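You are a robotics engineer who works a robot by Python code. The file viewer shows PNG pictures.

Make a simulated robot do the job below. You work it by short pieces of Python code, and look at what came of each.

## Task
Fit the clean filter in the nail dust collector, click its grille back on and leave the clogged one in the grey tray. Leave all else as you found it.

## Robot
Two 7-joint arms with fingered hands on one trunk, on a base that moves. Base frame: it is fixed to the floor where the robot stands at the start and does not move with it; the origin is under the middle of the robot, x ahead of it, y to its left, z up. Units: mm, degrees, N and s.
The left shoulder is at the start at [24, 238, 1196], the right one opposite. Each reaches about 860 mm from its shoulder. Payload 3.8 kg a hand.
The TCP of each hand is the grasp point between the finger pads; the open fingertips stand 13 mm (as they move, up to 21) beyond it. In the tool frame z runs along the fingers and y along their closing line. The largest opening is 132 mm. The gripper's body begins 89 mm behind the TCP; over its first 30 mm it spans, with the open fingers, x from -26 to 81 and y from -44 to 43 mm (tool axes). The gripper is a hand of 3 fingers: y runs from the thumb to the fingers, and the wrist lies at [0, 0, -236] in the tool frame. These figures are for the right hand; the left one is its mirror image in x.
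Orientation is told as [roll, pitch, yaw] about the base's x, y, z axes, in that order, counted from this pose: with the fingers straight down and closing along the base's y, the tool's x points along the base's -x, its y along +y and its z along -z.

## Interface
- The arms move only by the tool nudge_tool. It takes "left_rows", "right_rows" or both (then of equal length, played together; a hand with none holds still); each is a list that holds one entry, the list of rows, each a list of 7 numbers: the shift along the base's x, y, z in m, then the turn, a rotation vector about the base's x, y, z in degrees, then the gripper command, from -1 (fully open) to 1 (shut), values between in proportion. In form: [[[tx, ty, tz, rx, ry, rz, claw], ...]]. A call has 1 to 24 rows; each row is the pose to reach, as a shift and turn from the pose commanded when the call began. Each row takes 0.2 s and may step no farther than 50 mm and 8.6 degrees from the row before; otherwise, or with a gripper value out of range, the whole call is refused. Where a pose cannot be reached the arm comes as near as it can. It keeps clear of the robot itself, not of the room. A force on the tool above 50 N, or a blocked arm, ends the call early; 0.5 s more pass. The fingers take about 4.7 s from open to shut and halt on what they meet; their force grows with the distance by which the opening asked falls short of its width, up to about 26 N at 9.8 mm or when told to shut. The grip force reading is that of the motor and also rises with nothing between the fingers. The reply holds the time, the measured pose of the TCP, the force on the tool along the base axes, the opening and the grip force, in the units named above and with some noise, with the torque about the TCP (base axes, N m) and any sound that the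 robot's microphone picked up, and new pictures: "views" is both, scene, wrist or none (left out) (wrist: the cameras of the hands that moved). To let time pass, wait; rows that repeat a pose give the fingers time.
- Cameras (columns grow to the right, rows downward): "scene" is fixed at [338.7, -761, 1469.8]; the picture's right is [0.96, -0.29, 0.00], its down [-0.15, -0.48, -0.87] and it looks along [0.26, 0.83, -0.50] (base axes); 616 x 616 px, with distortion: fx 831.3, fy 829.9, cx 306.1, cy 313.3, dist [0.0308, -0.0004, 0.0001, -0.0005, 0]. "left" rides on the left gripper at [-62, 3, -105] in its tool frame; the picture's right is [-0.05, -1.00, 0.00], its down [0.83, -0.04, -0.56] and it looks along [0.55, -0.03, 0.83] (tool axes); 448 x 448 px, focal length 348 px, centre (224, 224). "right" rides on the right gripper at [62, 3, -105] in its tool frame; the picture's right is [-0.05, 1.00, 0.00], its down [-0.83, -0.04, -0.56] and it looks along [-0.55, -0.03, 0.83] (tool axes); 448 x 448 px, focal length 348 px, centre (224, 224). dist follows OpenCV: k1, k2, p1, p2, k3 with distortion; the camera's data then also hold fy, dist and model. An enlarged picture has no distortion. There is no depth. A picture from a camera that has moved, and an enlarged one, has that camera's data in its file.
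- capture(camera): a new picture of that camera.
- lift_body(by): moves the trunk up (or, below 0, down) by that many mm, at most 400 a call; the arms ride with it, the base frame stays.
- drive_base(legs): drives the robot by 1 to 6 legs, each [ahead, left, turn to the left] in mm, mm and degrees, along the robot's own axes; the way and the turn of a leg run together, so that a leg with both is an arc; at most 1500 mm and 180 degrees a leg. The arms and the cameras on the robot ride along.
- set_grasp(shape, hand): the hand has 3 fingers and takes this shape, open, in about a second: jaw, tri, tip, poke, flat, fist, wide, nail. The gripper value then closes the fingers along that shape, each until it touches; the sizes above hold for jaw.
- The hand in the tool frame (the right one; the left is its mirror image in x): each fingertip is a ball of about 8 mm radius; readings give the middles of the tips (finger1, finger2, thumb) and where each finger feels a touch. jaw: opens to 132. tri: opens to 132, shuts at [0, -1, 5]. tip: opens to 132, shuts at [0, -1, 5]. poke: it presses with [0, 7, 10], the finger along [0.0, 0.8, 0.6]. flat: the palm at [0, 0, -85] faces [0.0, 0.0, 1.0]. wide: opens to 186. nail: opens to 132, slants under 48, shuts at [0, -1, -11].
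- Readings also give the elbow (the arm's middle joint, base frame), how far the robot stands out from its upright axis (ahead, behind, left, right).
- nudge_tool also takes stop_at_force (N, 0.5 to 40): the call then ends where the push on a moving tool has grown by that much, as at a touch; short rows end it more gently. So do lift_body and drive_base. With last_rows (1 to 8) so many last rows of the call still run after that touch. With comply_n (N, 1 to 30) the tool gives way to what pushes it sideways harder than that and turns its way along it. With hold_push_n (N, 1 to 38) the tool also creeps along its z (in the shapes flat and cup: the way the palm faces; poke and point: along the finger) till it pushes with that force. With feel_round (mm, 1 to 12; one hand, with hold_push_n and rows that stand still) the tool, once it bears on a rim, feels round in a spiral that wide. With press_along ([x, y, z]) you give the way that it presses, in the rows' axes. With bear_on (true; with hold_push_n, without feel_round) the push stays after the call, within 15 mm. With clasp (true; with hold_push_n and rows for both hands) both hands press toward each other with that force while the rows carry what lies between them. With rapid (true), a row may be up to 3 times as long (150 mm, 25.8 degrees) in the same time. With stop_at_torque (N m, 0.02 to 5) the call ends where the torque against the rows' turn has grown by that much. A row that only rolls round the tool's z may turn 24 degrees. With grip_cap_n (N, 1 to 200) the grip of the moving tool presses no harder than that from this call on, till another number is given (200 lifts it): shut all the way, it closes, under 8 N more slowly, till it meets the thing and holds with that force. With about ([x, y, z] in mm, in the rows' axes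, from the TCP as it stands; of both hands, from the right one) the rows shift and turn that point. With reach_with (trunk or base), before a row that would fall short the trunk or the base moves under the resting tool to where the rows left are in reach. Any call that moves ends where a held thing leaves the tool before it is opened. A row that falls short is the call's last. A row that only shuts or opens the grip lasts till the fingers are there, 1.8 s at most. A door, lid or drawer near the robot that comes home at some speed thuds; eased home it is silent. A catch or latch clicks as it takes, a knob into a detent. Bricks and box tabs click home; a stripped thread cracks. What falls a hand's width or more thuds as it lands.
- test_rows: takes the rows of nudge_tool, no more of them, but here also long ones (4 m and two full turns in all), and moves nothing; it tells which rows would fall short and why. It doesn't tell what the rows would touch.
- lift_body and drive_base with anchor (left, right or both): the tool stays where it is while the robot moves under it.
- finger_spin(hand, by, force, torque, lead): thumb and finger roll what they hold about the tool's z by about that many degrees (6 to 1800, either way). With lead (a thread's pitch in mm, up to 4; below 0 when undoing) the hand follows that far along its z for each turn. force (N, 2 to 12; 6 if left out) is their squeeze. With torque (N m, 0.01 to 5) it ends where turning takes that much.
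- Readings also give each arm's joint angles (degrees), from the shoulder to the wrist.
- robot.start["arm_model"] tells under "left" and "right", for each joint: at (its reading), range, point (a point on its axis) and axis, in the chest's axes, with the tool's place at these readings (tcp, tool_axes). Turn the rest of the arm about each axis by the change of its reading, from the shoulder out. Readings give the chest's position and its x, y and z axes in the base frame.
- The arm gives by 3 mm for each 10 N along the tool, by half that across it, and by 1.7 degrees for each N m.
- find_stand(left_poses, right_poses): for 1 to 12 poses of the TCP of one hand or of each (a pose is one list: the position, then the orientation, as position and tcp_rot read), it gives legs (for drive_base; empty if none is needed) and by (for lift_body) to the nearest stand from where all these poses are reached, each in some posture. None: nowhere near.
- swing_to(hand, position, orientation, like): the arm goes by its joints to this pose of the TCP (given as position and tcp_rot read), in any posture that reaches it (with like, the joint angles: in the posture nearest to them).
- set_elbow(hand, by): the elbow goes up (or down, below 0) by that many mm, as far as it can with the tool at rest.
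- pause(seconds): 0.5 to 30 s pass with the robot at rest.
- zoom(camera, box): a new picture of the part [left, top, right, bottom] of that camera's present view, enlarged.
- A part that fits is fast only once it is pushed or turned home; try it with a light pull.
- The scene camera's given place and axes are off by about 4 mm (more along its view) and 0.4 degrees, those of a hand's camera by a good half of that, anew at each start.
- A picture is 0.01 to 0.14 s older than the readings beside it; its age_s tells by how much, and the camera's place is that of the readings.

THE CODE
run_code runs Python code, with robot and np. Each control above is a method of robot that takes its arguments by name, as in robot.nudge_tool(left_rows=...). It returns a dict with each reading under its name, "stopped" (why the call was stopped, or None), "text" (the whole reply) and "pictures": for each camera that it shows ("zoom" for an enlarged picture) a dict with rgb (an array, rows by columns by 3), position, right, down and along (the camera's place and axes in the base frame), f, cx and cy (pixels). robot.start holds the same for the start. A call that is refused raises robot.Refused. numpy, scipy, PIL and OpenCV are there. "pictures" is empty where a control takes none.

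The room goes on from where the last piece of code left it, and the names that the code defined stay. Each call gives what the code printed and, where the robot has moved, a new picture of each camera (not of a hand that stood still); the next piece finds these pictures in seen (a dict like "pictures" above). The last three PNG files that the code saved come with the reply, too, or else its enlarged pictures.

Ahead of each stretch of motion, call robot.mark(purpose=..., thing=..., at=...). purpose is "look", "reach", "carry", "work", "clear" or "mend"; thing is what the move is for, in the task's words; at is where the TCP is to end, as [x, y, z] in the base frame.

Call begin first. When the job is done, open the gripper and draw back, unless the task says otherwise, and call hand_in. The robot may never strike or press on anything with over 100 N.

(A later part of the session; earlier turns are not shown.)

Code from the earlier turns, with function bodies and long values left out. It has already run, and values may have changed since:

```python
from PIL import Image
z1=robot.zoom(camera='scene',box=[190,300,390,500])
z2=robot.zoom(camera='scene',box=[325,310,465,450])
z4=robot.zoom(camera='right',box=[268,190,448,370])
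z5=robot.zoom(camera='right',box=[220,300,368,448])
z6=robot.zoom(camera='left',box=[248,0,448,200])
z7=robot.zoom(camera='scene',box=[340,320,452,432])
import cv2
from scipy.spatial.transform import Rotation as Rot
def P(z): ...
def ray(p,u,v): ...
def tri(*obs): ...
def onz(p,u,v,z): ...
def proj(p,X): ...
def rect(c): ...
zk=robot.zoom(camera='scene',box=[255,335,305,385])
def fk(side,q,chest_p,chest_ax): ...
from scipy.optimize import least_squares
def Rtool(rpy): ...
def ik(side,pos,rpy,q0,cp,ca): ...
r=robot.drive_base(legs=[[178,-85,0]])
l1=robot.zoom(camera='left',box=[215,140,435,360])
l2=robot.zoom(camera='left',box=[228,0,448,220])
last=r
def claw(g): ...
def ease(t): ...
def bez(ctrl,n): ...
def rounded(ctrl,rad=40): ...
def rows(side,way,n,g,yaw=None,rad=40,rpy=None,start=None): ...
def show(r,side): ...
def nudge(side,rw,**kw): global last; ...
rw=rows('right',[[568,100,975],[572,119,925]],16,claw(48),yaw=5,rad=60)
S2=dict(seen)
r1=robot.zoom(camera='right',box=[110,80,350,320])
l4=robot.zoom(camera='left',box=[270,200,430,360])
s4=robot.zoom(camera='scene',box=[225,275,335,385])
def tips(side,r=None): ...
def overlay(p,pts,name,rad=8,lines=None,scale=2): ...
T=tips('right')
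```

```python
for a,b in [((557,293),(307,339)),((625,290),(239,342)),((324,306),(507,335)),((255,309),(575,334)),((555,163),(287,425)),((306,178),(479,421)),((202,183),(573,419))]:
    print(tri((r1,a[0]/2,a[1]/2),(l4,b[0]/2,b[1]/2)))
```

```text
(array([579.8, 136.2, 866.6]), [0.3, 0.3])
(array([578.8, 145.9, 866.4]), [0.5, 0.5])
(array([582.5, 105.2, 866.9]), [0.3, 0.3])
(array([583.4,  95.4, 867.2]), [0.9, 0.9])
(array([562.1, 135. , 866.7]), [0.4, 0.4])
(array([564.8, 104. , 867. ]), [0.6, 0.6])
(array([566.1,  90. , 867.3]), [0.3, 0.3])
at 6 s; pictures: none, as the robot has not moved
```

```python
robot.mark(purpose='reach',thing='grille',at=[572.3,118.8,881])
nudge('right',rows('right',[[572.3,118.8,881]],7,claw(38)),stop_at_force=5)
if not last['stopped']:
    nudge('right',[[[0,0,0,0,0,0,1]]*3])
s5=robot.zoom(camera='scene',box=[225,300,335,410])
l5=robot.zoom(camera='left',box=[270,200,430,360])
```

```text
t 8.2 stopped None
  right_position [572.3, 118.8, 880.9]
  right_tcp_rot [0.1, 0.0, 5.1]
  right_ft_force [1.2, 0.2, 0.7]
  right_wrist_torque [0.03, 0.0, -0.01]
  right_finger_gap 37.5
  right_grasp_force 0.0
  right_shape jaw
  right_fingertips [[11.2, 27.2, 5.0], [-12.3, 26.6, 4.9], [0.5, -27.5, 4.4]]
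  right_touch [[10.8, 26.5, 15.0], [-12.8, 26.3, 15.1], None]
  right_joint angles [100.3, -5.4, -84.5, 53.7, 93.8, -78.5, -16.9]
  right_elbow [485.3, -159.3, 1172.7]
  >> right joints allow a turn about the tool's z of: [190.0, -150.0]
t 10.7 stopped None
  right_position [572.3, 118.5, 880.4]
  right_tcp_rot [0.1, 0.0, 5.1]
  right_ft_force [0.4, -0.2, -0.7]
  right_mean force [0.11, 0.02, 0.65]
  right_wrist_torque [0.06, -0.05, 0.0]
  right_finger_gap 13.7
  right_grasp_force 26.3
  right_shape jaw
  right_fingertips [[12.0, 12.0, 4.9], [-12.0, 11.1, 4.6], [-0.8, -16.1, 1.8]]
  right_touch [[7.4, 7.8, 4.5], [-7.8, 7.5, 4.7], [1.0, -9.8, 3.5]]
  right_joint angles [100.2, -5.3, -84.5, 53.8, 93.8, -78.5, -16.9]
  right_elbow [485.5, -160.7, 1173.3]
  >> right joints allow a turn about the tool's z of: [190.0, -150.0]
at 11 s; pictures: scene, right, 035_zoom.png, 036_zoom.png
```

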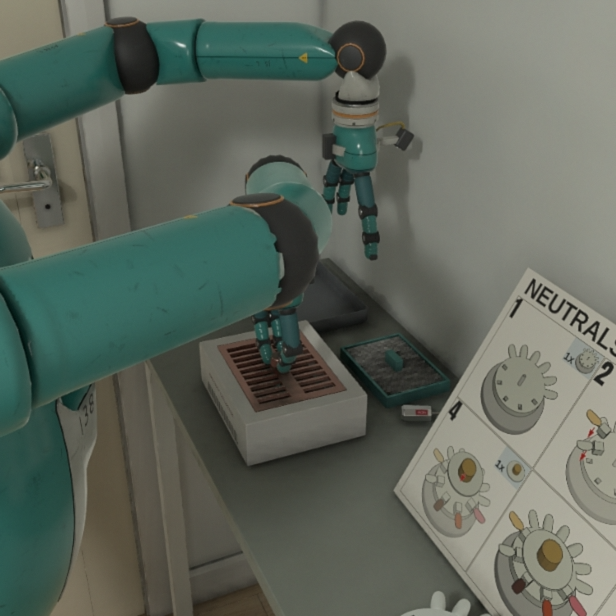

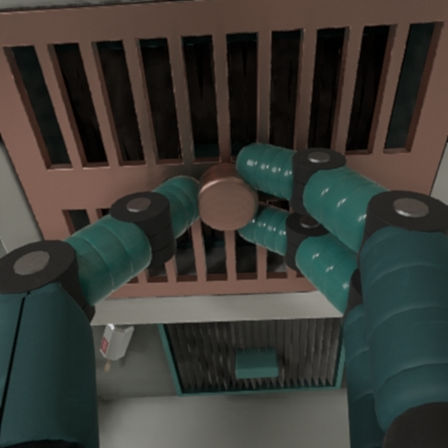

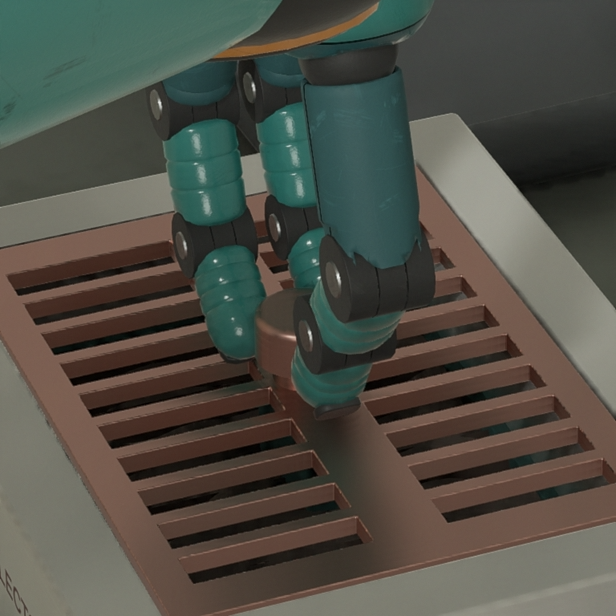

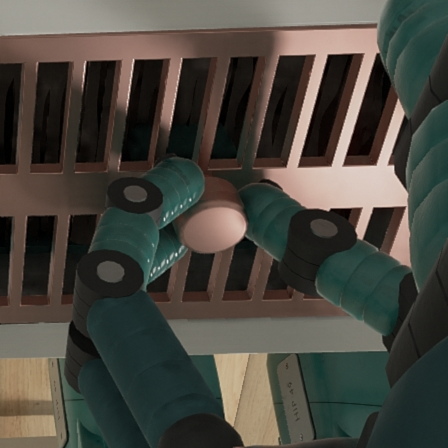

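```python
S3=dict(seen);G0=dict(last)
sref=robot.zoom(camera='scene',box=[190,300,390,500])
robot.mark(purpose='work',thing='grille',at=[572.3,118.8,891])
nudge('right',[[[0,0,z/1000,0,0,0,1] for z in (1.5,3.5,5.5,7.5,10)]],stop_at_force=25)
s6=robot.zoom(camera='scene',box=[190,300,390,500])
l6=robot.zoom(camera='left',box=[215,140,435,360])
```

```text
t 12.2 stopped None
  right_position [571.8, 118.6, 891.8]
  right_tcp_rot [0.1, 0.0, 5.1]
  right_ft_force [-1.2, -0.1, 0.4]
  right_wrist_torque [0.08, 0.06, 0.0]
  right_finger_gap 11.7
  right_grasp_force 26.0
  right_shape jaw
  right_fingertips [[12.7, 17.0, 5.7], [-12.4, -4.4, -2.3], [-0.1, -11.5, 2.5]]
  right_touch [[9.8, 12.7, 6.9], None, [0.5, -7.4, 1.7]]
  right_joint angles [101.1, -4.7, -83.6, 54.5, 94.2, -79.5, -16.6]
  right_elbow [489.2, -161.1, 1181.1]
  >> right joints allow a turn about the tool's z of: [190.0, -150.0]
  >> heard: pop
at 12 s; pictures: scene, right, 038_zoom.png, 040_zoom.png, 041_zoom.png
```

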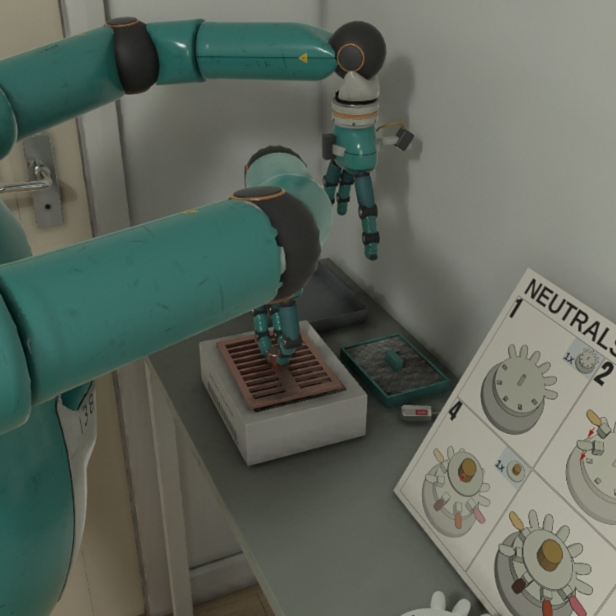

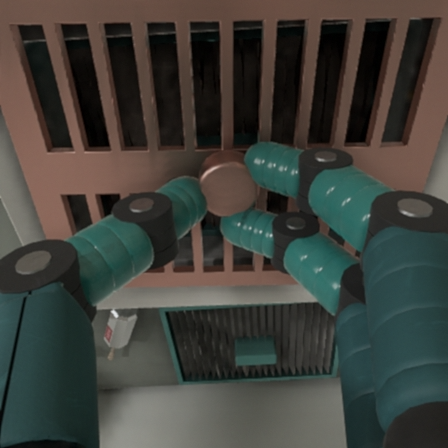

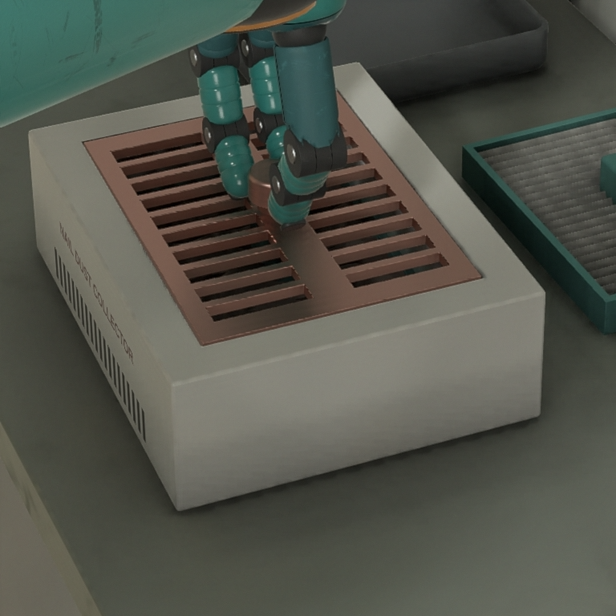

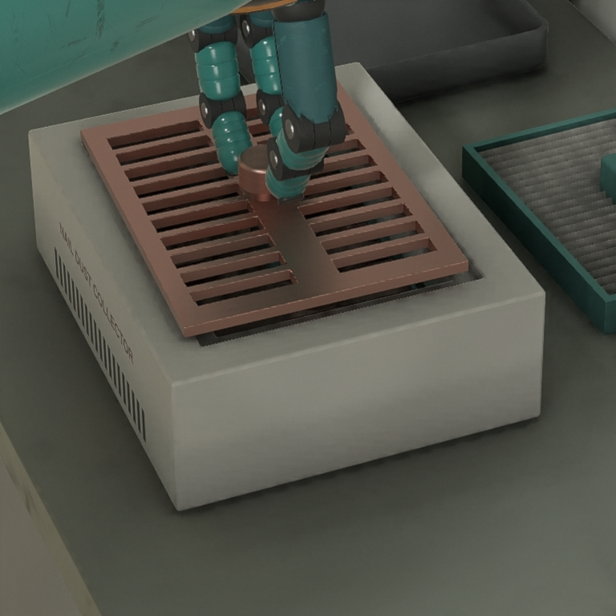

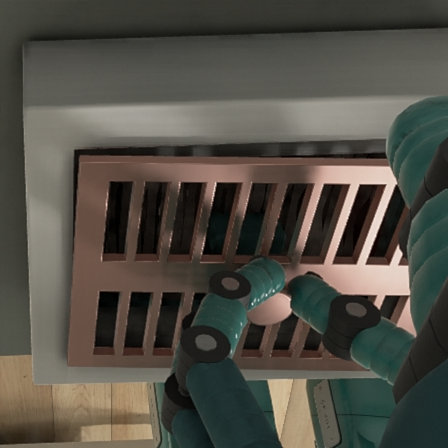

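```python
S4=dict(seen)
r2=robot.zoom(camera='right',box=[160,120,310,270])
s7=robot.zoom(camera='scene',box=[245,325,310,390])
s8=robot.zoom(camera='scene',box=[205,300,355,450])
```

```text
at 12 s; pictures: 043_zoom.png, 044_zoom.png, 045_zoom.png
```

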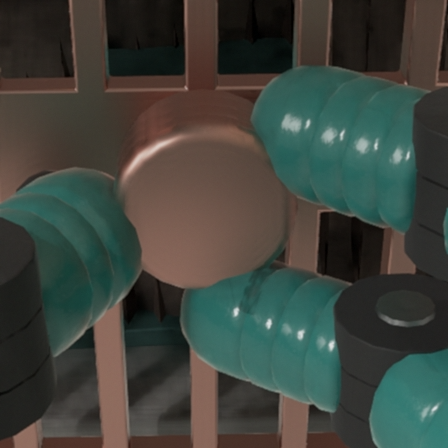

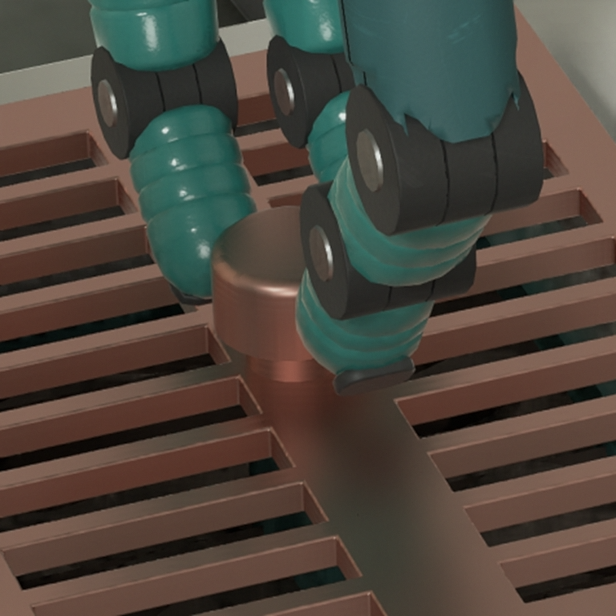

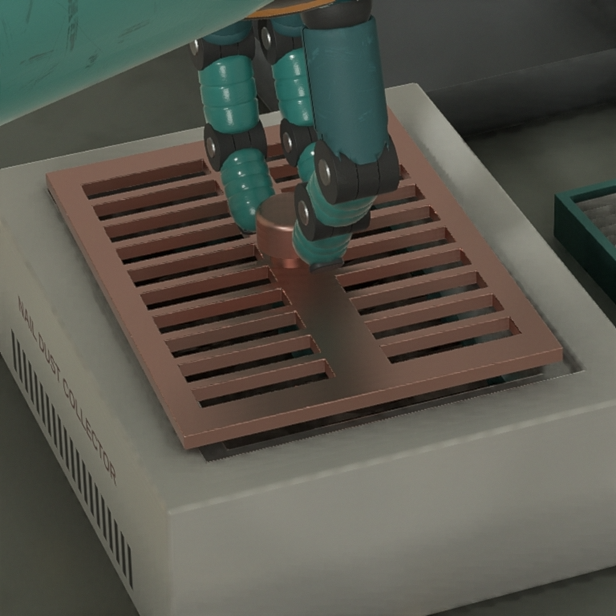

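```python
def corr(p,d):
    p=dict(P(p));A=np.array([p['right'],p['down'],p['along']]).T
    U,_,Vt=np.linalg.svd(A);A=U@Vt
    p['position']=np.array(p['position'])+A@d[:3]
    A=A@Rot.from_rotvec(np.radians(d[3:])).as_matrix()
    p['right'],p['down'],p['along']=A.T;return p
# bundle: camera mount errors + collector model
def model(m):
    cx,cy,yaw,top,gw,gl,bw,bl,bh,kh,fx,fy,fyaw,fh,fw,fl,th=m
    Rz=Rot.from_euler('z',yaw,degrees=True).as_matrix();c=np.array([cx,cy,top]);M={}
    Rf=Rot.from_euler('z',fyaw,degrees=True).as_matrix();cf=np.array([fx,fy,top-bh])
    for n,(sx,sy) in dict(FL=(-1,1),FR=(1,1),NR=(1,-1),NL=(-1,-1)).items():
        M['g'+n]=c+Rz@[sx*gw/2,sy*gl/2,0];M['b'+n]=c+Rz@[sx*bw/2,sy*bl/2,0];M['u'+n]=c+Rz@[sx*bw/2,sy*bl/2,-bh]
        M['f'+n]=cf+Rf@[sx*fw/2,sy*fl/2,fh];M['v'+n]=cf+Rf@[sx*fw/2,sy*fl/2,0]
    M['k']=c+[0,0,kh];M['t']=cf+[0,0,th];return M
OBS=[('scene',z1,dict(gFL=(82,141),gFR=(336,89),gNR=(483,277),gNL=(202,345),bFL=(29,131),bFR=(359,63),bNR=(545,292),bNL=(172,383),uNL=(178,511),uNR=(541,415),uFL=(37,247))),
('scene',zk,dict(k=(293,258))),
('scene',z2,dict(fFL=(67,166),fFR=(326,100),fNR=(550,310),fNL=(272,388),vNL=(270,433),vNR=(547,355),vFL=(67,209))),
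('scene',z7,dict(t=(297,195))),
('right',z4,dict(gNL=(133,217),gNR=(131,425),bNL=(78,182),uNL=(49,82))),
('right',z5,dict(bNR=(251,221),fNR=(336,309),gNR=(303,185))),
('left',z6,dict(gFL=(326,332),bFL=(254,387),uFL=(204,318))),
('left',l1,dict(gFL=(72,357.5),gFR=(74,149),bFL=(33,383),bFR=(24,107),uFR=(24,42),k=(267,286))),
('left',l2,dict(fFL=(35,232),fNL=(393,206),t=(234,82))),
('left',l4,dict(k=(214,227))),
('right',r1,dict(k=(218.5,141.5),fNL=(107,370),fFL=(425,348))),
('right',S2['right'],dict(gNL=(25,13),fNR=(186,353),fFR=(331,346))),
]
m0=np.array([573,119,5.1,865,121,161,159,198,64,18,749,148,7.6,17,100,140,30.])
def ba(x,verbose=False):
    D=dict(scene=x[:6],left=x[6:12],right=x[12:18]);M=model(x[18:]);res=[]
    for cam,p,o in OBS:
        pc=corr(p,D[cam])
        for n,uv in o.items():
            w=(M[n]-pc['position'])@pc['along'];e=(proj(pc,M[n])-uv)*w/pc['f']
            if verbose: print(cam,n,e.round(1))
            res+=list(e/0.6)
    res+=list(x[:6]/[4,4,6,.4,.4,.4])+list(x[6:12]/([2]*3+[.25]*3))+list(x[12:18]/([2]*3+[.25]*3))
    res+=[(x[21]-866)/0.7,(x[18]-572.3)/0.7,(x[19]-119.5)/1]
    return np.array(res)
sol=least_squares(ba,np.r_[np.zeros(18),m0],loss='soft_l1');x=sol.x
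D=dict(scene=x[:6],left=x[6:12],right=x[12:18]);mm=x[18:];print({k:v.round(2) for k,v in D.items()},mm.round(1));ba(x,True)
M=model(mm);c0=np.array([mm[0],mm[1],mm[3]])
def fitrel(obs):
    def f(v):
        Rr=Rot.from_rotvec(np.radians(v[3:])).as_matrix();res=[]
        for cam,p,n,duv in obs:
            pc=corr(p,D[cam]);X=c0+v[:3]+Rr@(M[n]-c0);w=(X-pc['position'])@pc['along']
            res+=list((proj(pc,X)-proj(pc,M[n])-duv)*w/pc['f'])
        return res
    s=least_squares(f,np.zeros(6));return s.x.round(1),np.round(s.fun,1)
print(fitrel([('scene',z1,'gFL',(-2.5,-11)),('scene',z1,'gNR',(-14,-13)),('scene',z1,'gNL',(-17,-16)),('left',l1,'gFR',(4,14)),('left',l1,'gFL',(-5,9))]))
```

```text
{'scene': array([-0.71,  1.81, 12.01,  0.3 , -0.05, -0.18]), 'left': array([ 0.82, -0.06,  2.15, -0.06,  0.03, -0.16]), 'right': array([-0.12,  1.15, -3.4 , -0.05, -0.14,  0.01])} [572.4 119.9   5.3 866.  120.  159.2 157.6 196.8  62.8  17.4 747.1 150.5
   7.4  16.6  98.6 138.5  29.7]
scene gFL [0.1 0.8]
scene gFR [0.1 0.5]
scene gNR [0.  0.1]
scene gNL [ 0.2 -0.3]
scene bFL [ 0.  -0.3]
scene bFR [-0.1 -0.1]
scene bNR [0.1 0.1]
scene bNL [-0. -0.]
scene uNL [-0.3  0.1]
scene uNR [-0.7  0.8]
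scene uFL [0.2 0.5]
scene k [0.2 0. ]
scene fFL [ 0.  -0.9]
scene fFR [0.2 0.1]
scene fNR [0.2 0.2]
scene fNL [ 0.1 -0.3]
scene vNL [-0.1 -0.4]
scene vNR [-0.3 -0.1]
scene vFL [-0.4 -1.1]
scene t [-0.   0.1]
right gNL [-0.2  0.7]
right gNR [-0.3  0.2]
right bNL [-0.2  0.8]
right uNL [0.3 0.3]
right bNR [ 0.1 -0.2]
right fNR [ 0.1 -0. ]
right gNR [ 0.3 -0.2]
left gFL [-0.6 -0.1]
left bFL [-0.1  0.2]
left uFL [-0.8  0.4]
left gFL [ 0.3 -0.1]
left gFR [-0.  -0.4]
left bFL [1.  0.5]
left bFR [0.2 0.1]
left uFR [-0.1 -0.7]
left k [0.1 0.1]
left fFL [0.2 0.1]
left fNL [-0.  -0.2]
left t [ 0.8 -0.1]
left k [-0.5  0.1]
right k [ 0.2 -0. ]
right fNL [-0.3  0. ]
right fFL [ 0.6 -0.4]
right gNL [-0.1 -0.3]
right fNR [0.1 0.3]
right fFR [-1.1 -1.2]
(array([-3.7,  0.4,  7.1, -0.7, -1.3, -1.9]), array([-0.8, -0.3,  0.6, -0.5, -0.4,  0.5,  0.2, -0.7,  0. ,  0. ]))
at 12 s; pictures: none, as the robot has not moved
```

```python
last=robot.pause(seconds=1.5);show(last,'right')
r3=robot.zoom(camera='right',box=[160,120,310,270])
c=robot.capture(camera='right')['pictures']['right']
def flow(a,b,mask=None):
    ga=cv2.cvtColor(P(a)['rgb'],cv2.COLOR_RGB2GRAY);gb=cv2.cvtColor(P(b)['rgb'],cv2.COLOR_RGB2GRAY)
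    p=cv2.goodFeaturesToTrack(ga,60,0.03,10,mask=mask);q,s,_=cv2.calcOpticalFlowPyrLK(ga,gb,p,None)
    d=(q-p)[s[:,0]==1,0];return np.median(d,0).round(2),np.percentile(np.linalg.norm(d,axis=1),80).round(2)
mask=np.zeros((448,448),np.uint8);mask[5:160,:]=255
print(flow(S4['right'],c,mask),flow(r2,r3))
```

```text
t 13.7 stopped None
  right_position [571.8, 118.6, 891.6]
  right_tcp_rot [0.1, 0.2, 5.1]
  right_ft_force [-0.7, 0.0, -0.8]
  right_mean force [-0.04, 0.05, 0.28]
  right_wrist_torque [0.04, -0.01, 0.0]
  right_finger_gap 11.2
  right_grasp_force 25.9
  right_shape jaw
  right_fingertips [[12.7, 17.0, 5.7], [-12.4, -4.4, -2.3], [0.1, -13.1, 1.6]]
  right_touch [[10.4, 12.6, 5.7], None, [0.4, -6.5, 2.5]]
  right_joint angles [101.1, -4.7, -83.6, 54.5, 94.2, -79.4, -16.6]
  right_elbow [488.2, -164.6, 1180.1]
(array([ 6.2 , -1.82], dtype=float32), np.float32(8.07)) (array([16.11, -1.94], dtype=float32), np.float32(55.47))
at 14 s; pictures: scene, 047_zoom.png
```

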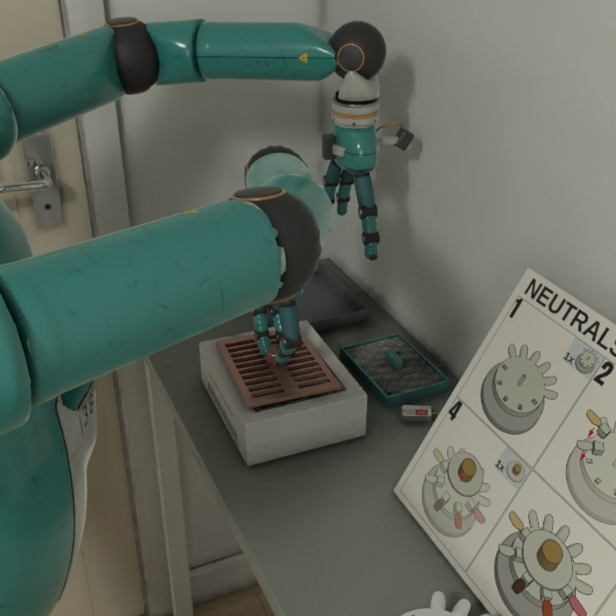

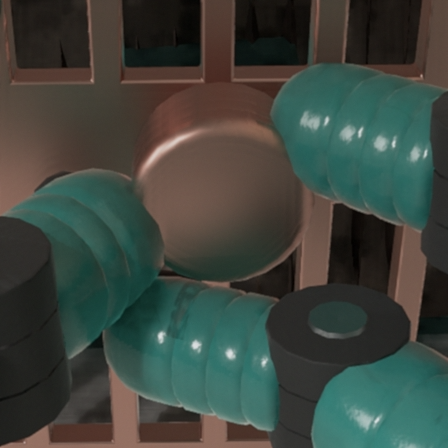

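```python
s9=robot.zoom(camera='scene',box=[190,300,390,500])
l7=robot.zoom(camera='left',box=[215,140,435,360])
s10=robot.zoom(camera='scene',box=[245,325,310,390])
```

```text
at 14 s; pictures: 050_zoom.png, 051_zoom.png, 052_zoom.png
```

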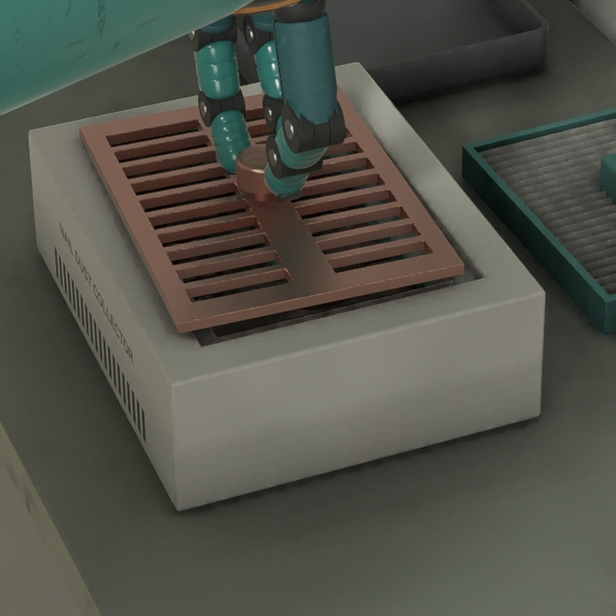

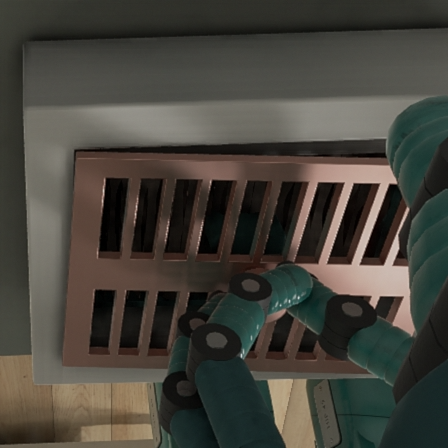

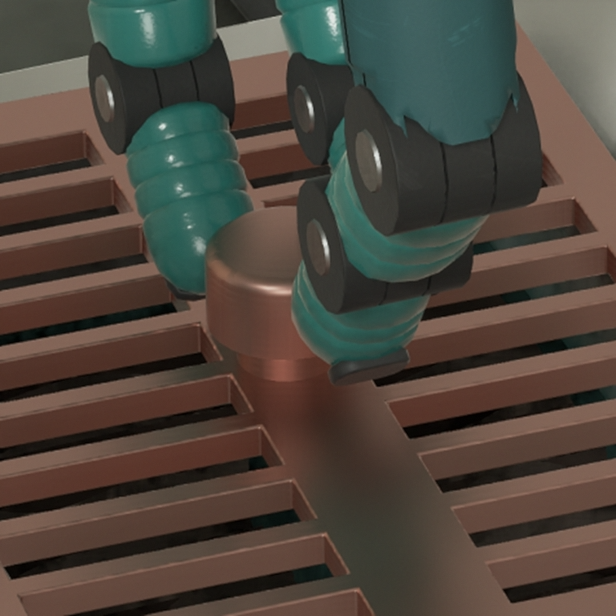

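```python
print(fitrel([('scene',z1,'gFL',(-2.5,-14)),('scene',z1,'gNR',(-19,-12)),('scene',z1,'gNL',(-22,-20)),('left',l1,'gFR',(1.5,9)),('left',l1,'gFL',(-10.5,8.5))]))
last=robot.pause(seconds=1.0);show(last,'right')
r4=robot.zoom(camera='right',box=[160,120,310,270])
c2=robot.capture(camera='right')['pictures']['right']
print(flow(c,c2,mask),flow(r3,r4))
```

```text
(array([-4.1,  2.2,  6.5, -1. , -0.4, -2.7]), array([-0.8, -0.4,  0.9, -0.2, -0.6,  0.3,  0.1, -0.4,  0.1, -0.2]))
t 14.7 stopped None
  right_position [571.8, 118.6, 891.6]
  right_tcp_rot [0.1, 0.2, 5.1]
  right_ft_force [0.4, -0.2, 0.1]
  right_mean force [0.28, 0.03, 0.07]
  right_wrist_torque [0.09, 0.01, -0.03]
  right_finger_gap 11.2
  right_grasp_force 25.4
  right_shape jaw
  right_fingertips [[12.7, 17.0, 5.7], [-12.4, -4.4, -2.3], [0.1, -13.1, 1.6]]
  right_touch [[9.8, 12.9, 6.5], None, [1.4, -7.3, 3.0]]
  right_joint angles [101.1, -4.7, -83.6, 54.5, 94.2, -79.4, -16.6]
  right_elbow [488.2, -164.6, 1180.1]
(array([-0.  , -0.01], dtype=float32), np.float32(0.19)) (array([-0.05, -0.07], dtype=float32), np.float32(0.4))
at 15 s; pictures: scene, 054_zoom.png
```

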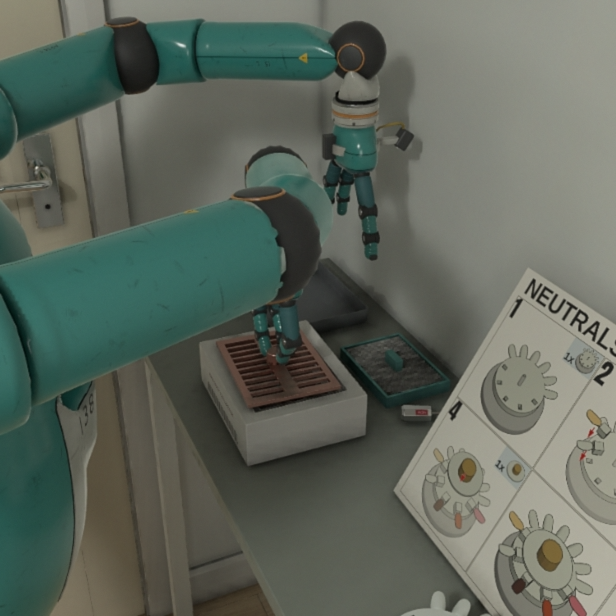

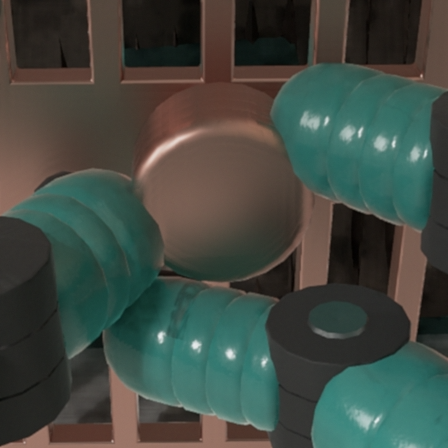

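```python
G1=dict(last)
rr=rows('right',[[571.8,118.6,925],[568,-110,925],[568,-110,834]],22,1,rad=35)
lr=rows('left',[[620,195,990],[569,155,945]],22,claw(42),yaw=95.3,rad=60)
print(robot.test_rows(left_rows=lr,right_rows=rr)['text'])
robot.mark(purpose='carry',thing='grille',at=[568,-110,834])
last=robot.nudge_tool(left_rows=lr,right_rows=rr);show(last,'right');show(last,'left')
```

```text
every row is in reach
left fingertips at the last pose, as now bent (base frame): [[493.0, 159.0, 940.0], [496.0, 135.0, 940.0], [643.0, 161.0, 940.0]]
right fingertips at the last pose, as now bent (base frame): [[556.0, -93.0, 827.0], [582.0, -112.0, 835.0], [570.0, -122.0, 831.0]]
t 19.5 stopped None
  right_position [570.8, -109.1, 833.6]
  right_tcp_rot [-0.1, 0.1, 5.2]
  right_ft_force [0.3, -0.5, -0.7]
  right_wrist_torque [0.03, -0.01, 0.01]
  right_finger_gap 10.7
  right_grasp_force 25.5
  right_shape jaw
  right_fingertips [[12.0, 16.7, 6.6], [-12.0, -4.6, -2.2], [-0.1, -13.9, 2.8]]
  right_touch [[10.1, 10.6, 5.6], None, [0.9, -7.9, 2.9]]
  right_joint angles [88.4, 34.0, -91.2, 100.7, 83.0, -70.9, -9.3]
  right_elbow [520.3, -386.9, 1168.1]
  >> left joints allow a turn about the tool's z of: [240.0, -100.0]
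  >> right joints allow a turn about the tool's z of: [180.0, -160.0]
t 19.5 stopped None
  left_position [568.5, 154.4, 945.0]
  left_tcp_rot [0.0, 0.1, 95.3]
  left_ft_force [0.0, 0.4, -0.7]
  left_wrist_torque [0.0, -0.03, 0.0]
  left_finger_gap 42.5
  left_grasp_force 0.0
  left_shape jaw
  left_fingertips [[-11.8, 29.5, 5.4], [12.3, 29.2, 5.5], [0.1, -29.9, 4.0]]
  left_joint angles [76.7, 73.3, -68.4, 119.4, -89.4, 84.3, 68.1]
  left_elbow [404.7, 402.9, 1210.7]
  >> left joints allow a turn about the tool's z of: [240.0, -100.0]
  >> right joints allow a turn about the tool's z of: [180.0, -160.0]
at 20 s; pictures: scene, right, left
```

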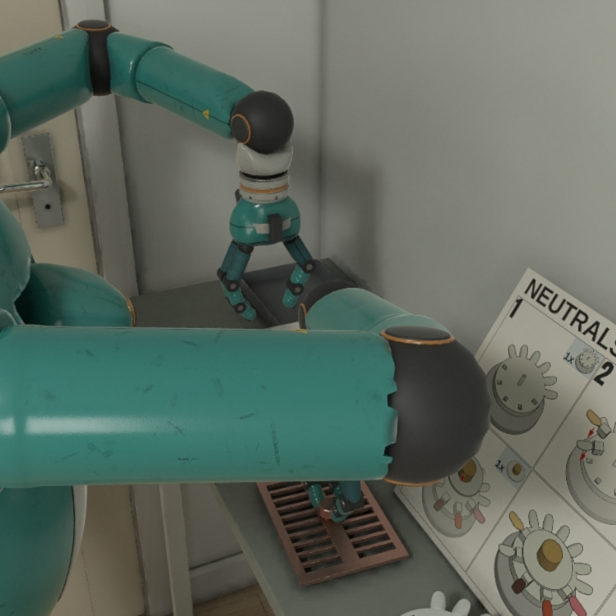

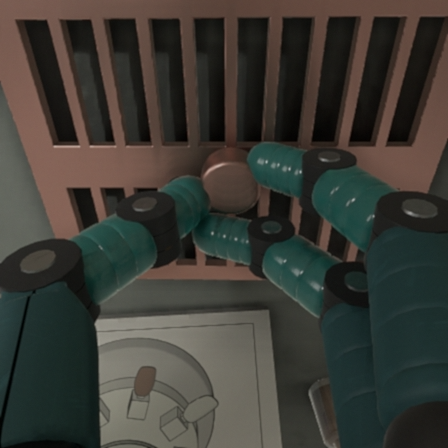

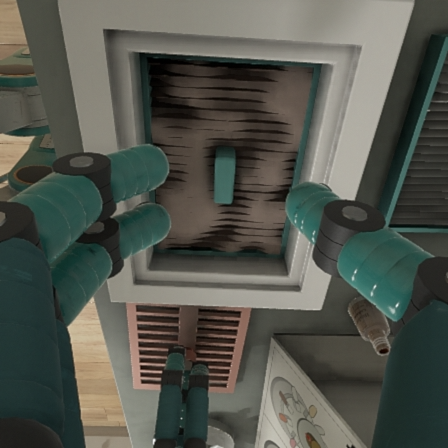

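```python
S5=dict(seen);print(flow(c2,S5['right'],mask))
w0=robot.zoom(camera='left',box=[85,10,385,310])
w1=robot.zoom(camera='left',box=[95,15,185,105])
w2=robot.zoom(camera='left',box=[285,25,375,115])
w3=robot.zoom(camera='left',box=[105,220,195,310])
w4=robot.zoom(camera='left',box=[245,225,335,315])
w5=robot.zoom(camera='left',box=[180,130,270,220])
def grid(ps,name,cols=2):
    ims=[P(p)['rgb'] for p in ps]
    while len(ims)%cols: ims.append(np.zeros_like(ims[0]))
    Image.fromarray(np.vstack([np.hstack(ims[i:i+cols]) for i in range(0,len(ims),cols)])).save(name)
grid([w1,w2,w3,w4],'a.png');overlay(w0,[],'b.png');overlay(w5,[],'c.png',scale=1)
```

```text
(array([-1.46,  0.39], dtype=float32), np.float32(3.92))
at 20 s; pictures: a.png, b.png, c.png
```

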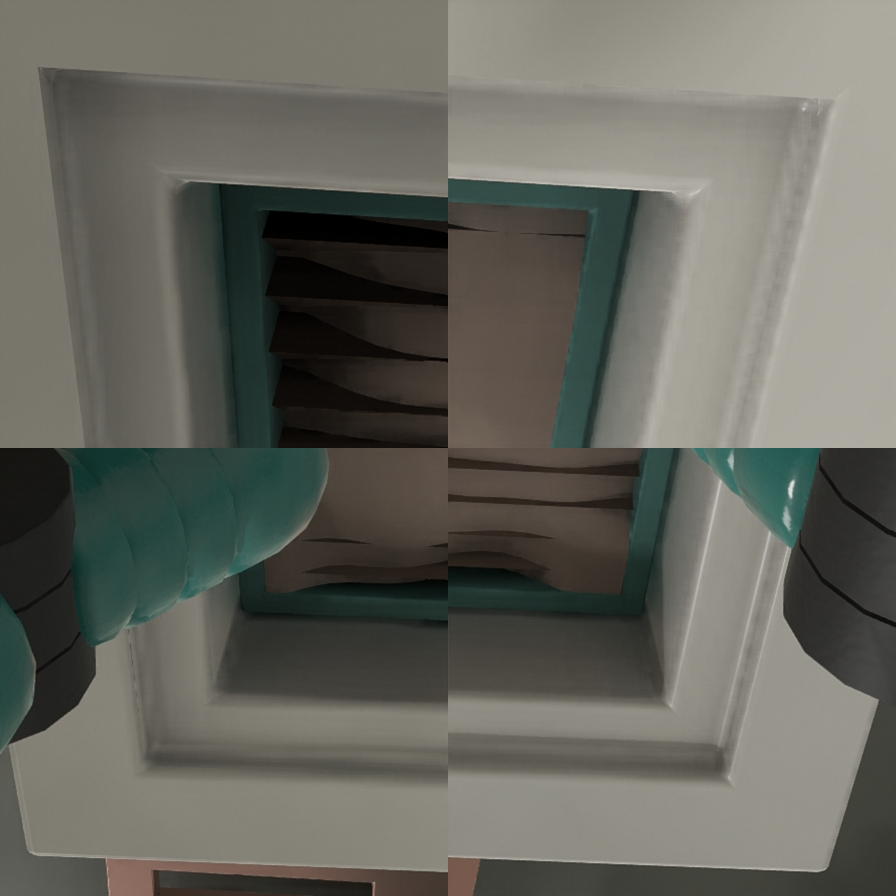

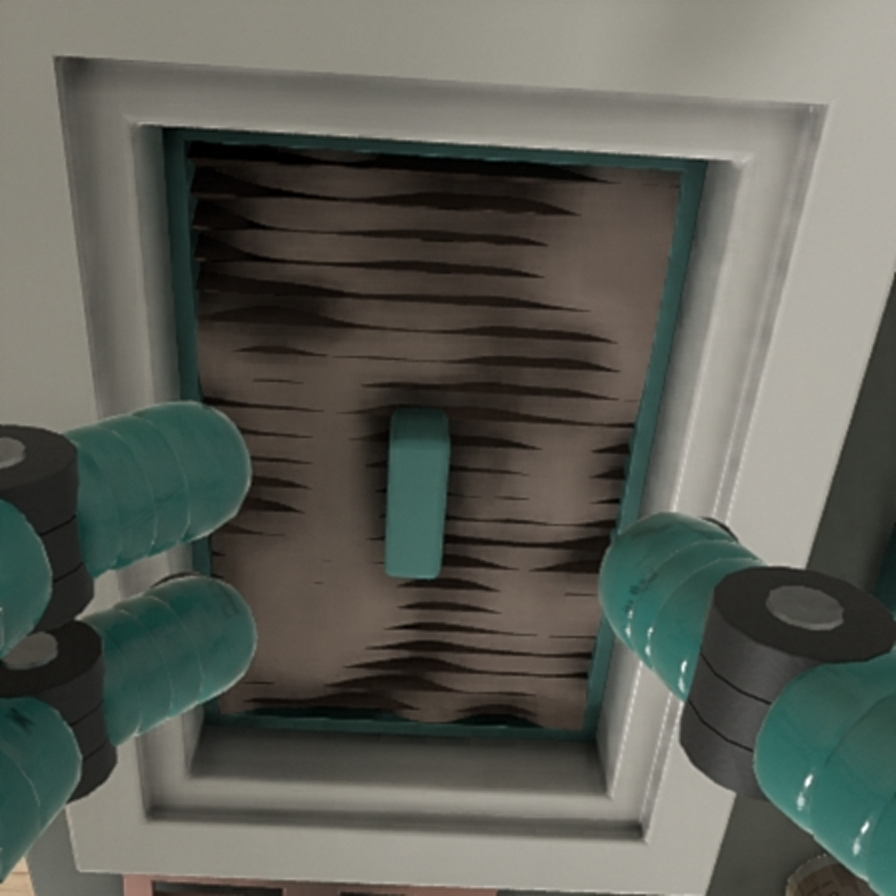

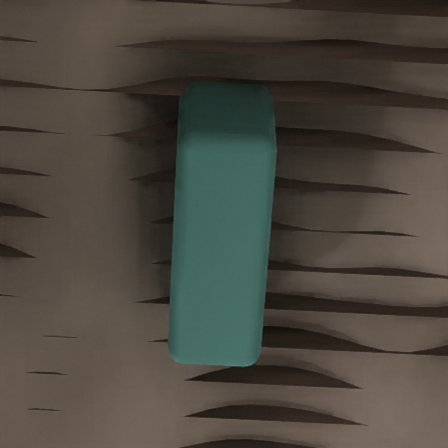

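```python
CL=lambda p: corr(p,D['left']); CR=lambda p: corr(p,D['right']); CS=lambda p: corr(p,D['scene'])
ws=[CL(w) for w in (w1,w2,w4,w3)]
off=[(0,0),(448,0),(448,448),(0,448)]
def quad(px,z,ws=ws): return np.array([onz(w,u-o[0],v-o[1],z) for w,(u,v),o in zip(ws,px,off)])
print('recess top',rect(quad([(37,67),(838,99),(731,784),(140,771)],866)))
for z in (861,860): print('well top',z,rect(quad([(170,177),(702,192),(671,708),(211,699)],z)))
for z in (836,839,842,845): 
    print('filter inner',z,rect(quad([(258,209),(596,210),(622,594),(266,591)],z)))
    print('filter outer',z,rect(quad([(219,175),(640,175),(642,615),(240,610)],z)))
print('new filter inner',rect(np.array([onz(CS(z7),*p,819.8) for p in [(20,152),(324,77),(587,329),(262,417)]])))
print('new filter outer',rect(np.array([onz(CS(z7),*p,819.8) for p in [(1,151),(326,69),(607,331),(257,429)]])))
print('new tab',rect(np.array([onz(CS(z7),*p,832.9) for p in [(248,169),(288,160),(346,219),(306,231)]])))
for z in (850,853,856): print('tab',z,rect(np.array([onz(CL(w5),*p,z) for p in [(179,142),(276,146),(260,367),(168,364)]])))
print('body corners',onz(ws[3],28,855-448,866),onz(ws[2],829-448,873-448,866),M['bNL'].round(1),M['bNR'].round(1))
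```

```text
recess top (array([576.9, 119.4, 866. ]), array([119.8, 159.6, 120.4, 158.7]), array([5.2, 5.2, 4.8, 5. ]))
well top 861 (array([577.1, 119.7, 861. ]), array([100.5, 140.7, 101.2, 139.9]), array([5.1, 5.2, 4.6, 4.9]))
well top 860 (array([577.2, 119.2, 860. ]), array([101.1, 141.4, 101.6, 140.7]), array([5.1, 5.2, 4.7, 4.9]))
filter inner 836 (array([577.3, 116.8, 836. ]), array([ 93.3, 133.9,  93.5, 133.6]), array([5.2, 5.1, 5. , 5.1]))
filter outer 836 (array([577.2, 116.5, 836. ]), array([101.5, 141.8, 101.4, 140.8]), array([5.5, 5. , 5. , 5. ]))
filter inner 839 (array([577.1, 118.2, 839. ]), array([ 92. , 132. ,  92.2, 131.7]), array([5.2, 5.2, 5. , 5.1]))
filter outer 839 (array([577. , 117.9, 839. ]), array([100. , 139.7, 100. , 138.8]), array([5.5, 5. , 5. , 5. ]))
filter inner 842 (array([576.8, 119.6, 842. ]), array([ 90.7, 130.1,  90.8, 129.8]), array([5.2, 5.2, 5. , 5.1]))
filter outer 842 (array([576.8, 119.3, 842. ]), array([ 98.6, 137.7,  98.6, 136.7]), array([5.5, 5. , 4.9, 5. ]))
filter inner 845 (array([576.7, 121. , 845. ]), array([ 89.3, 128.2,  89.4, 127.9]), array([5.2, 5.1, 5. , 5.1]))
filter outer 845 (array([576.6, 120.8, 845. ]), array([ 97.2, 135.7,  97.1, 134.7]), array([5.6, 5. , 5. , 5. ]))
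new filter inner (array([747.4, 150.8, 819.8]), array([ 92.5, 132.2,  92.1, 131.5]), array([7.6, 7. , 7.2, 7.1]))
new filter outer (array([747.1, 150.6, 819.8]), array([ 99.5, 138.3,  99.7, 137.8]), array([8.1, 7.6, 7.8, 7.5]))
new tab (array([747.2, 150.9, 832.9]), array([11.6, 30.4, 12. , 31.6]), array([ 5.5,  6.4, 11. ,  5.6]))
tab 850 (array([577.2, 116.6, 850. ]), array([11.8, 31.1, 12.1, 31.2]), array([5.9, 5.5, 6.2, 5. ]))
tab 853 (array([576.9, 118.1, 853. ]), array([11.6, 30.6, 11.9, 30.7]), array([5.5, 5.4, 5.8, 4.9]))
tab 856 (array([576.7, 119.6, 856. ]), array([11.5, 30.1, 11.7, 30.2]), array([6. , 5.5, 6.4, 5.1]))
body corners [507.7  15.7 866. ] [663.6  29.3 866. ] [503.   14.6 866. ] [659.9  29.1 866. ]
at 20 s; pictures: none, as the robot has not moved
```

```python
w6=robot.zoom(camera='left',box=[228,20,448,240])
w7=robot.zoom(camera='left',box=[85,10,385,310])
s11=robot.zoom(camera='scene',box=[205,225,325,345])
print(flow(w0,w7))
T=tips('left');print(T)
C4=['FL','FR','NR','NL']
overlay(CL(w6),[],'a.png',lines=[[M['f'+k] for k in C4],[M['b'+k] for k in C4]])
overlay(CL(w7),T,'b.png',lines=[[M['g'+k] for k in C4]])
overlay(CS(s11),T,'c.png',scale=1,lines=[[M['b'+k] for k in C4]])
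```

```text
(array([-0.02,  0.05], dtype=float32), np.float32(0.44))
[[538.0370207  163.41521673 939.57941335]
 [540.561882   139.44582545 939.52147592]
 [598.28205039 157.05535678 941.00018063]]
at 20 s; pictures: a.png, b.png, c.png
```

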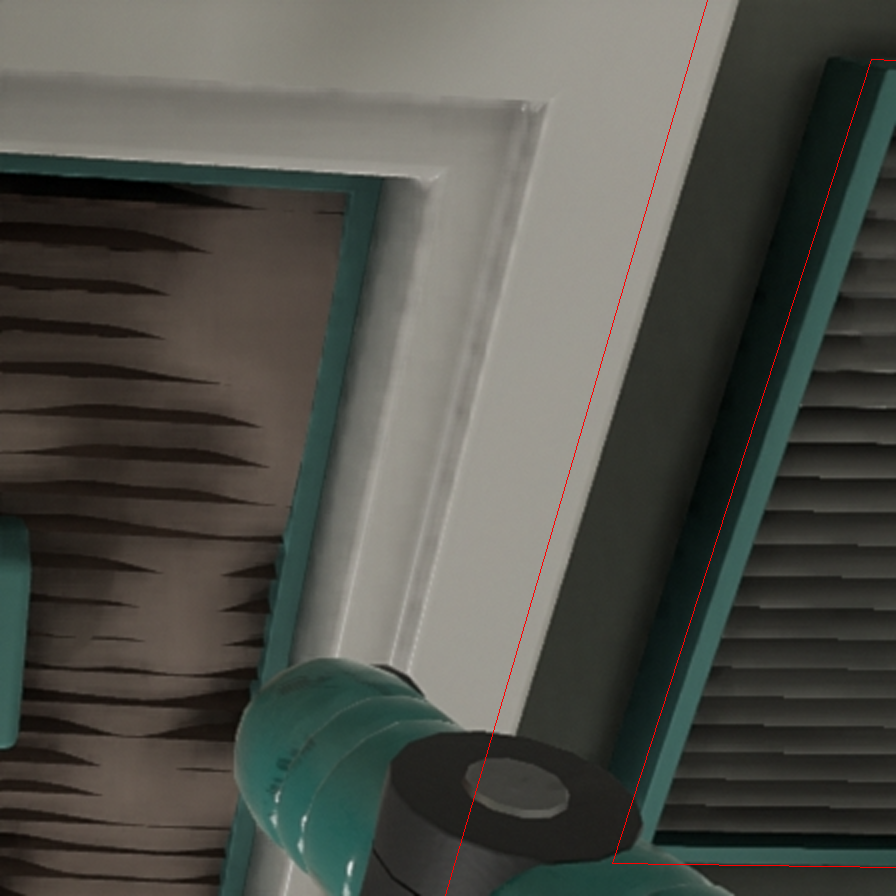

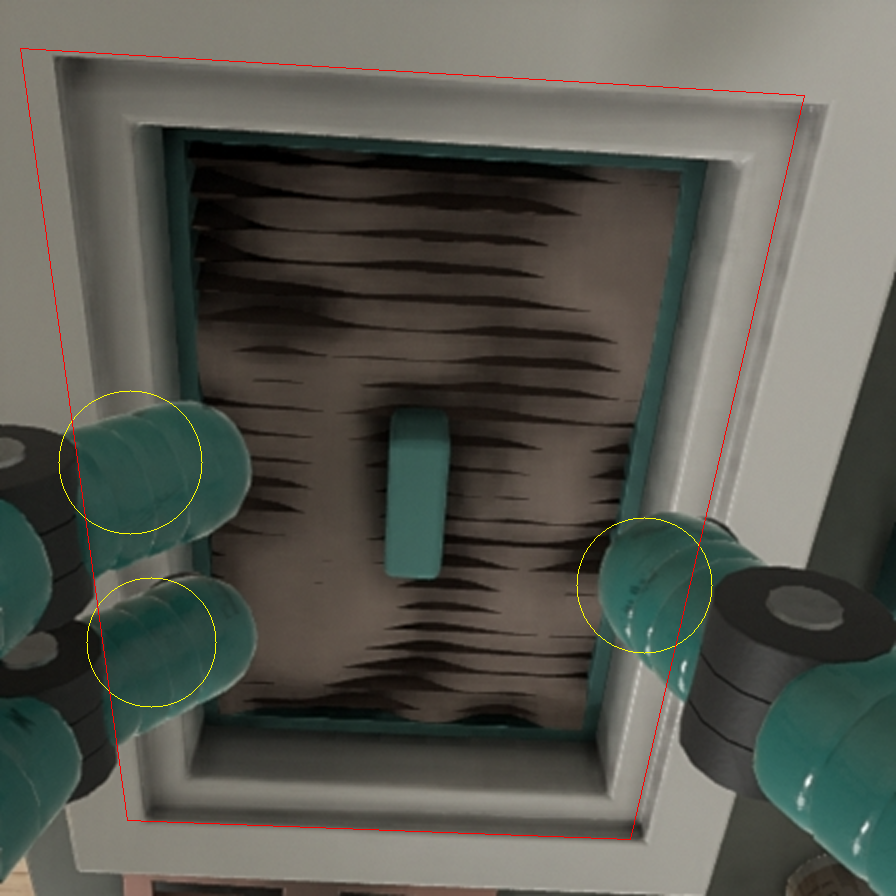

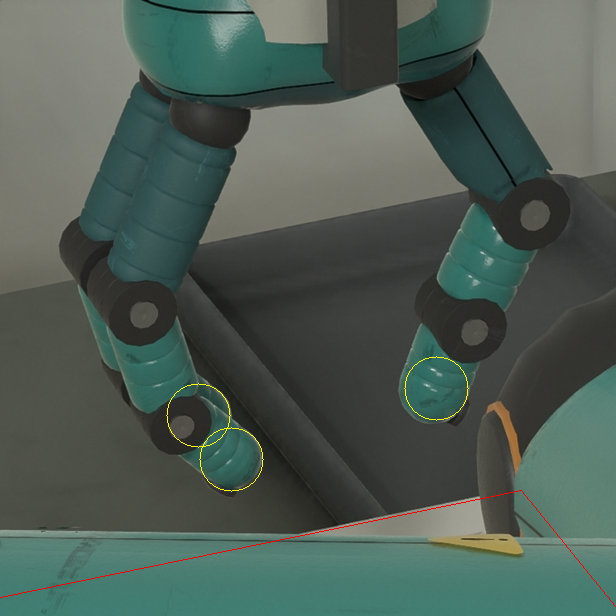

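```python
OBS+=[('left',w1,dict(gFL=(37,67))),('left',w2,dict(gFR=(838-448,99))),('left',w4,dict(gNR=(731-448,784-448),bNR=(829-448,873-448))),('left',w3,dict(gNL=(140,771-448),bNL=(28,855-448))),('left',w6,dict(fFL=(443,35)))]
def vkey(cam,p): return (cam,)+tuple(np.round(np.array(P(p)['position'])/20).astype(int))
def runba(verbose=False):
    views=sorted({vkey(c,p) for c,p,_ in OBS if c!='scene'});nv=len(views)
    def ba(x,verbose=False):
        D=dict(scene=x[:6],left=x[6:12],right=x[12:18]);M=model(x[18:35]);V=x[35:].reshape(-1,6);res=[]
        for cam,p,o in OBS:
            pc=corr(p,D[cam]+(0 if cam=='scene' else V[views.index(vkey(cam,p))]))
            for n,uv in o.items():
                w=(M[n]-pc['position'])@pc['along'];e=(proj(pc,M[n])-uv)*w/pc['f']
                if verbose and np.abs(e).max()>0.6: print(cam,n,e.round(1))
                res+=list(e/0.4)
        res+=list(x[:6]/[4,4,8,.4,.4,.4])+list(x[6:12]/([2.5]*3+[.25]*3))+list(x[12:18]/([2.5]*3+[.25]*3))
        res+=list((V/([.3]*3+[.08]*3)).ravel())
        res+=[(x[21]-866)/0.7,(x[18]-572.3)/0.7,(x[19]-118)/2]
        return np.array(res)
    sol=least_squares(ba,np.r_[np.zeros(18),m0,np.zeros(6*nv)]);x=sol.x;ba(x,verbose)
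    print(views,x[35:].reshape(-1,6).round(2))
    return dict(scene=x[:6],left=x[6:12],right=x[12:18]),x[18:35]
Dn,mm=runba(True);D.update(Dn);M=model(mm);c0=np.array([mm[0],mm[1],mm[3]]);print({k:v.round(2) for k,v in D.items()},mm.round(1))
ws=[CL(w) for w in (w1,w2,w4,w3)]
print('recess top',rect(quad([(37,67),(838,99),(731,784),(140,771)],mm[3],ws)))
for z in (861,860): print('well top',z,rect(quad([(170,177),(702,192),(671,708),(211,699)],z,ws)))
for z in (839,842): print('filter inner',z,rect(quad([(258,209),(596,210),(622,594),(266,591)],z,ws)))
for z in (853,856): print('tab',z,rect(np.array([onz(CL(w5),*p,z) for p in [(179,142),(276,146),(260,367),(168,364)]])))
overlay(CL(w7),T,'b.png',lines=[[M['g'+k] for k in C4]])
```

```text
scene gFL [0.  0.7]
scene uNR [-0.6  0.7]
scene vFL [-0.5 -1. ]
left bFL [0.7 0.4]
left t [0.8 0.3]
right fFL [ 0.7 -0.2]
right fFR [-0.8 -0.6]
[('left', np.int64(28), np.int64(11), np.int64(52)), ('left', np.int64(30), np.int64(16), np.int64(55)), ('left', np.int64(39), np.int64(12), np.int64(55)), ('right', np.int64(15), np.int64(-2), np.int64(54)), ('right', np.int64(26), np.int64(6), np.int64(51))] [[-0.19 -0.03 -0.17  0.01 -0.03 -0.03]
 [-0.17  0.1   0.1  -0.05 -0.07 -0.01]
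 [ 0.34 -0.09  0.07  0.04  0.1   0.03]
 [-0.05  0.12 -0.01 -0.04  0.02  0.02]
 [ 0.07 -0.08 -0.03  0.04 -0.05 -0.02]]
{'scene': array([ 0.39,  2.04,  9.31,  0.35, -0.03, -0.08]), 'left': array([-1.08, -1.13, -0.27, -0.01, -0.05, -0.13]), 'right': array([ 1.63,  2.75, -2.99,  0.06, -0.33, -0.05])} [573.9 121.    5.2 865.8 120.7 160.2 158.1 197.9  63.1  17.5 749.1 151.3
   7.4  16.2  99.  139.1  29.5]
recess top (array([574.5, 120.8, 865.8]), array([120.9, 160.7, 121.3, 160.1]), array([5.1, 5.1, 4.8, 5. ]))
well top 861 (array([574.6, 121.1, 861. ]), array([101.3, 141.5, 101.8, 140.9]), array([5. , 5.1, 4.7, 4.8]))
well top 860 (array([574.8, 120.6, 860. ]), array([101.8, 142.3, 102.3, 141.7]), array([5. , 5.1, 4.7, 4.9]))
filter inner 839 (array([574.6, 119.6, 839. ]), array([ 92.6, 132.8,  92.7, 132.5]), array([5.1, 5.1, 4.9, 5. ]))
filter inner 842 (array([574.4, 121. , 842. ]), array([ 91.3, 130.9,  91.4, 130.6]), array([5.1, 5.1, 4.9, 5. ]))
tab 853 (array([574.5, 119.5, 853. ]), array([11.7, 30.7, 12. , 30.9]), array([5.4, 5.6, 6.2, 5. ]))
tab 856 (array([574.3, 121. , 856. ]), array([11.5, 30.3, 11.8, 30.5]), array([5.5, 5.5, 6.3, 4.9]))
at 20 s; pictures: b.png
```

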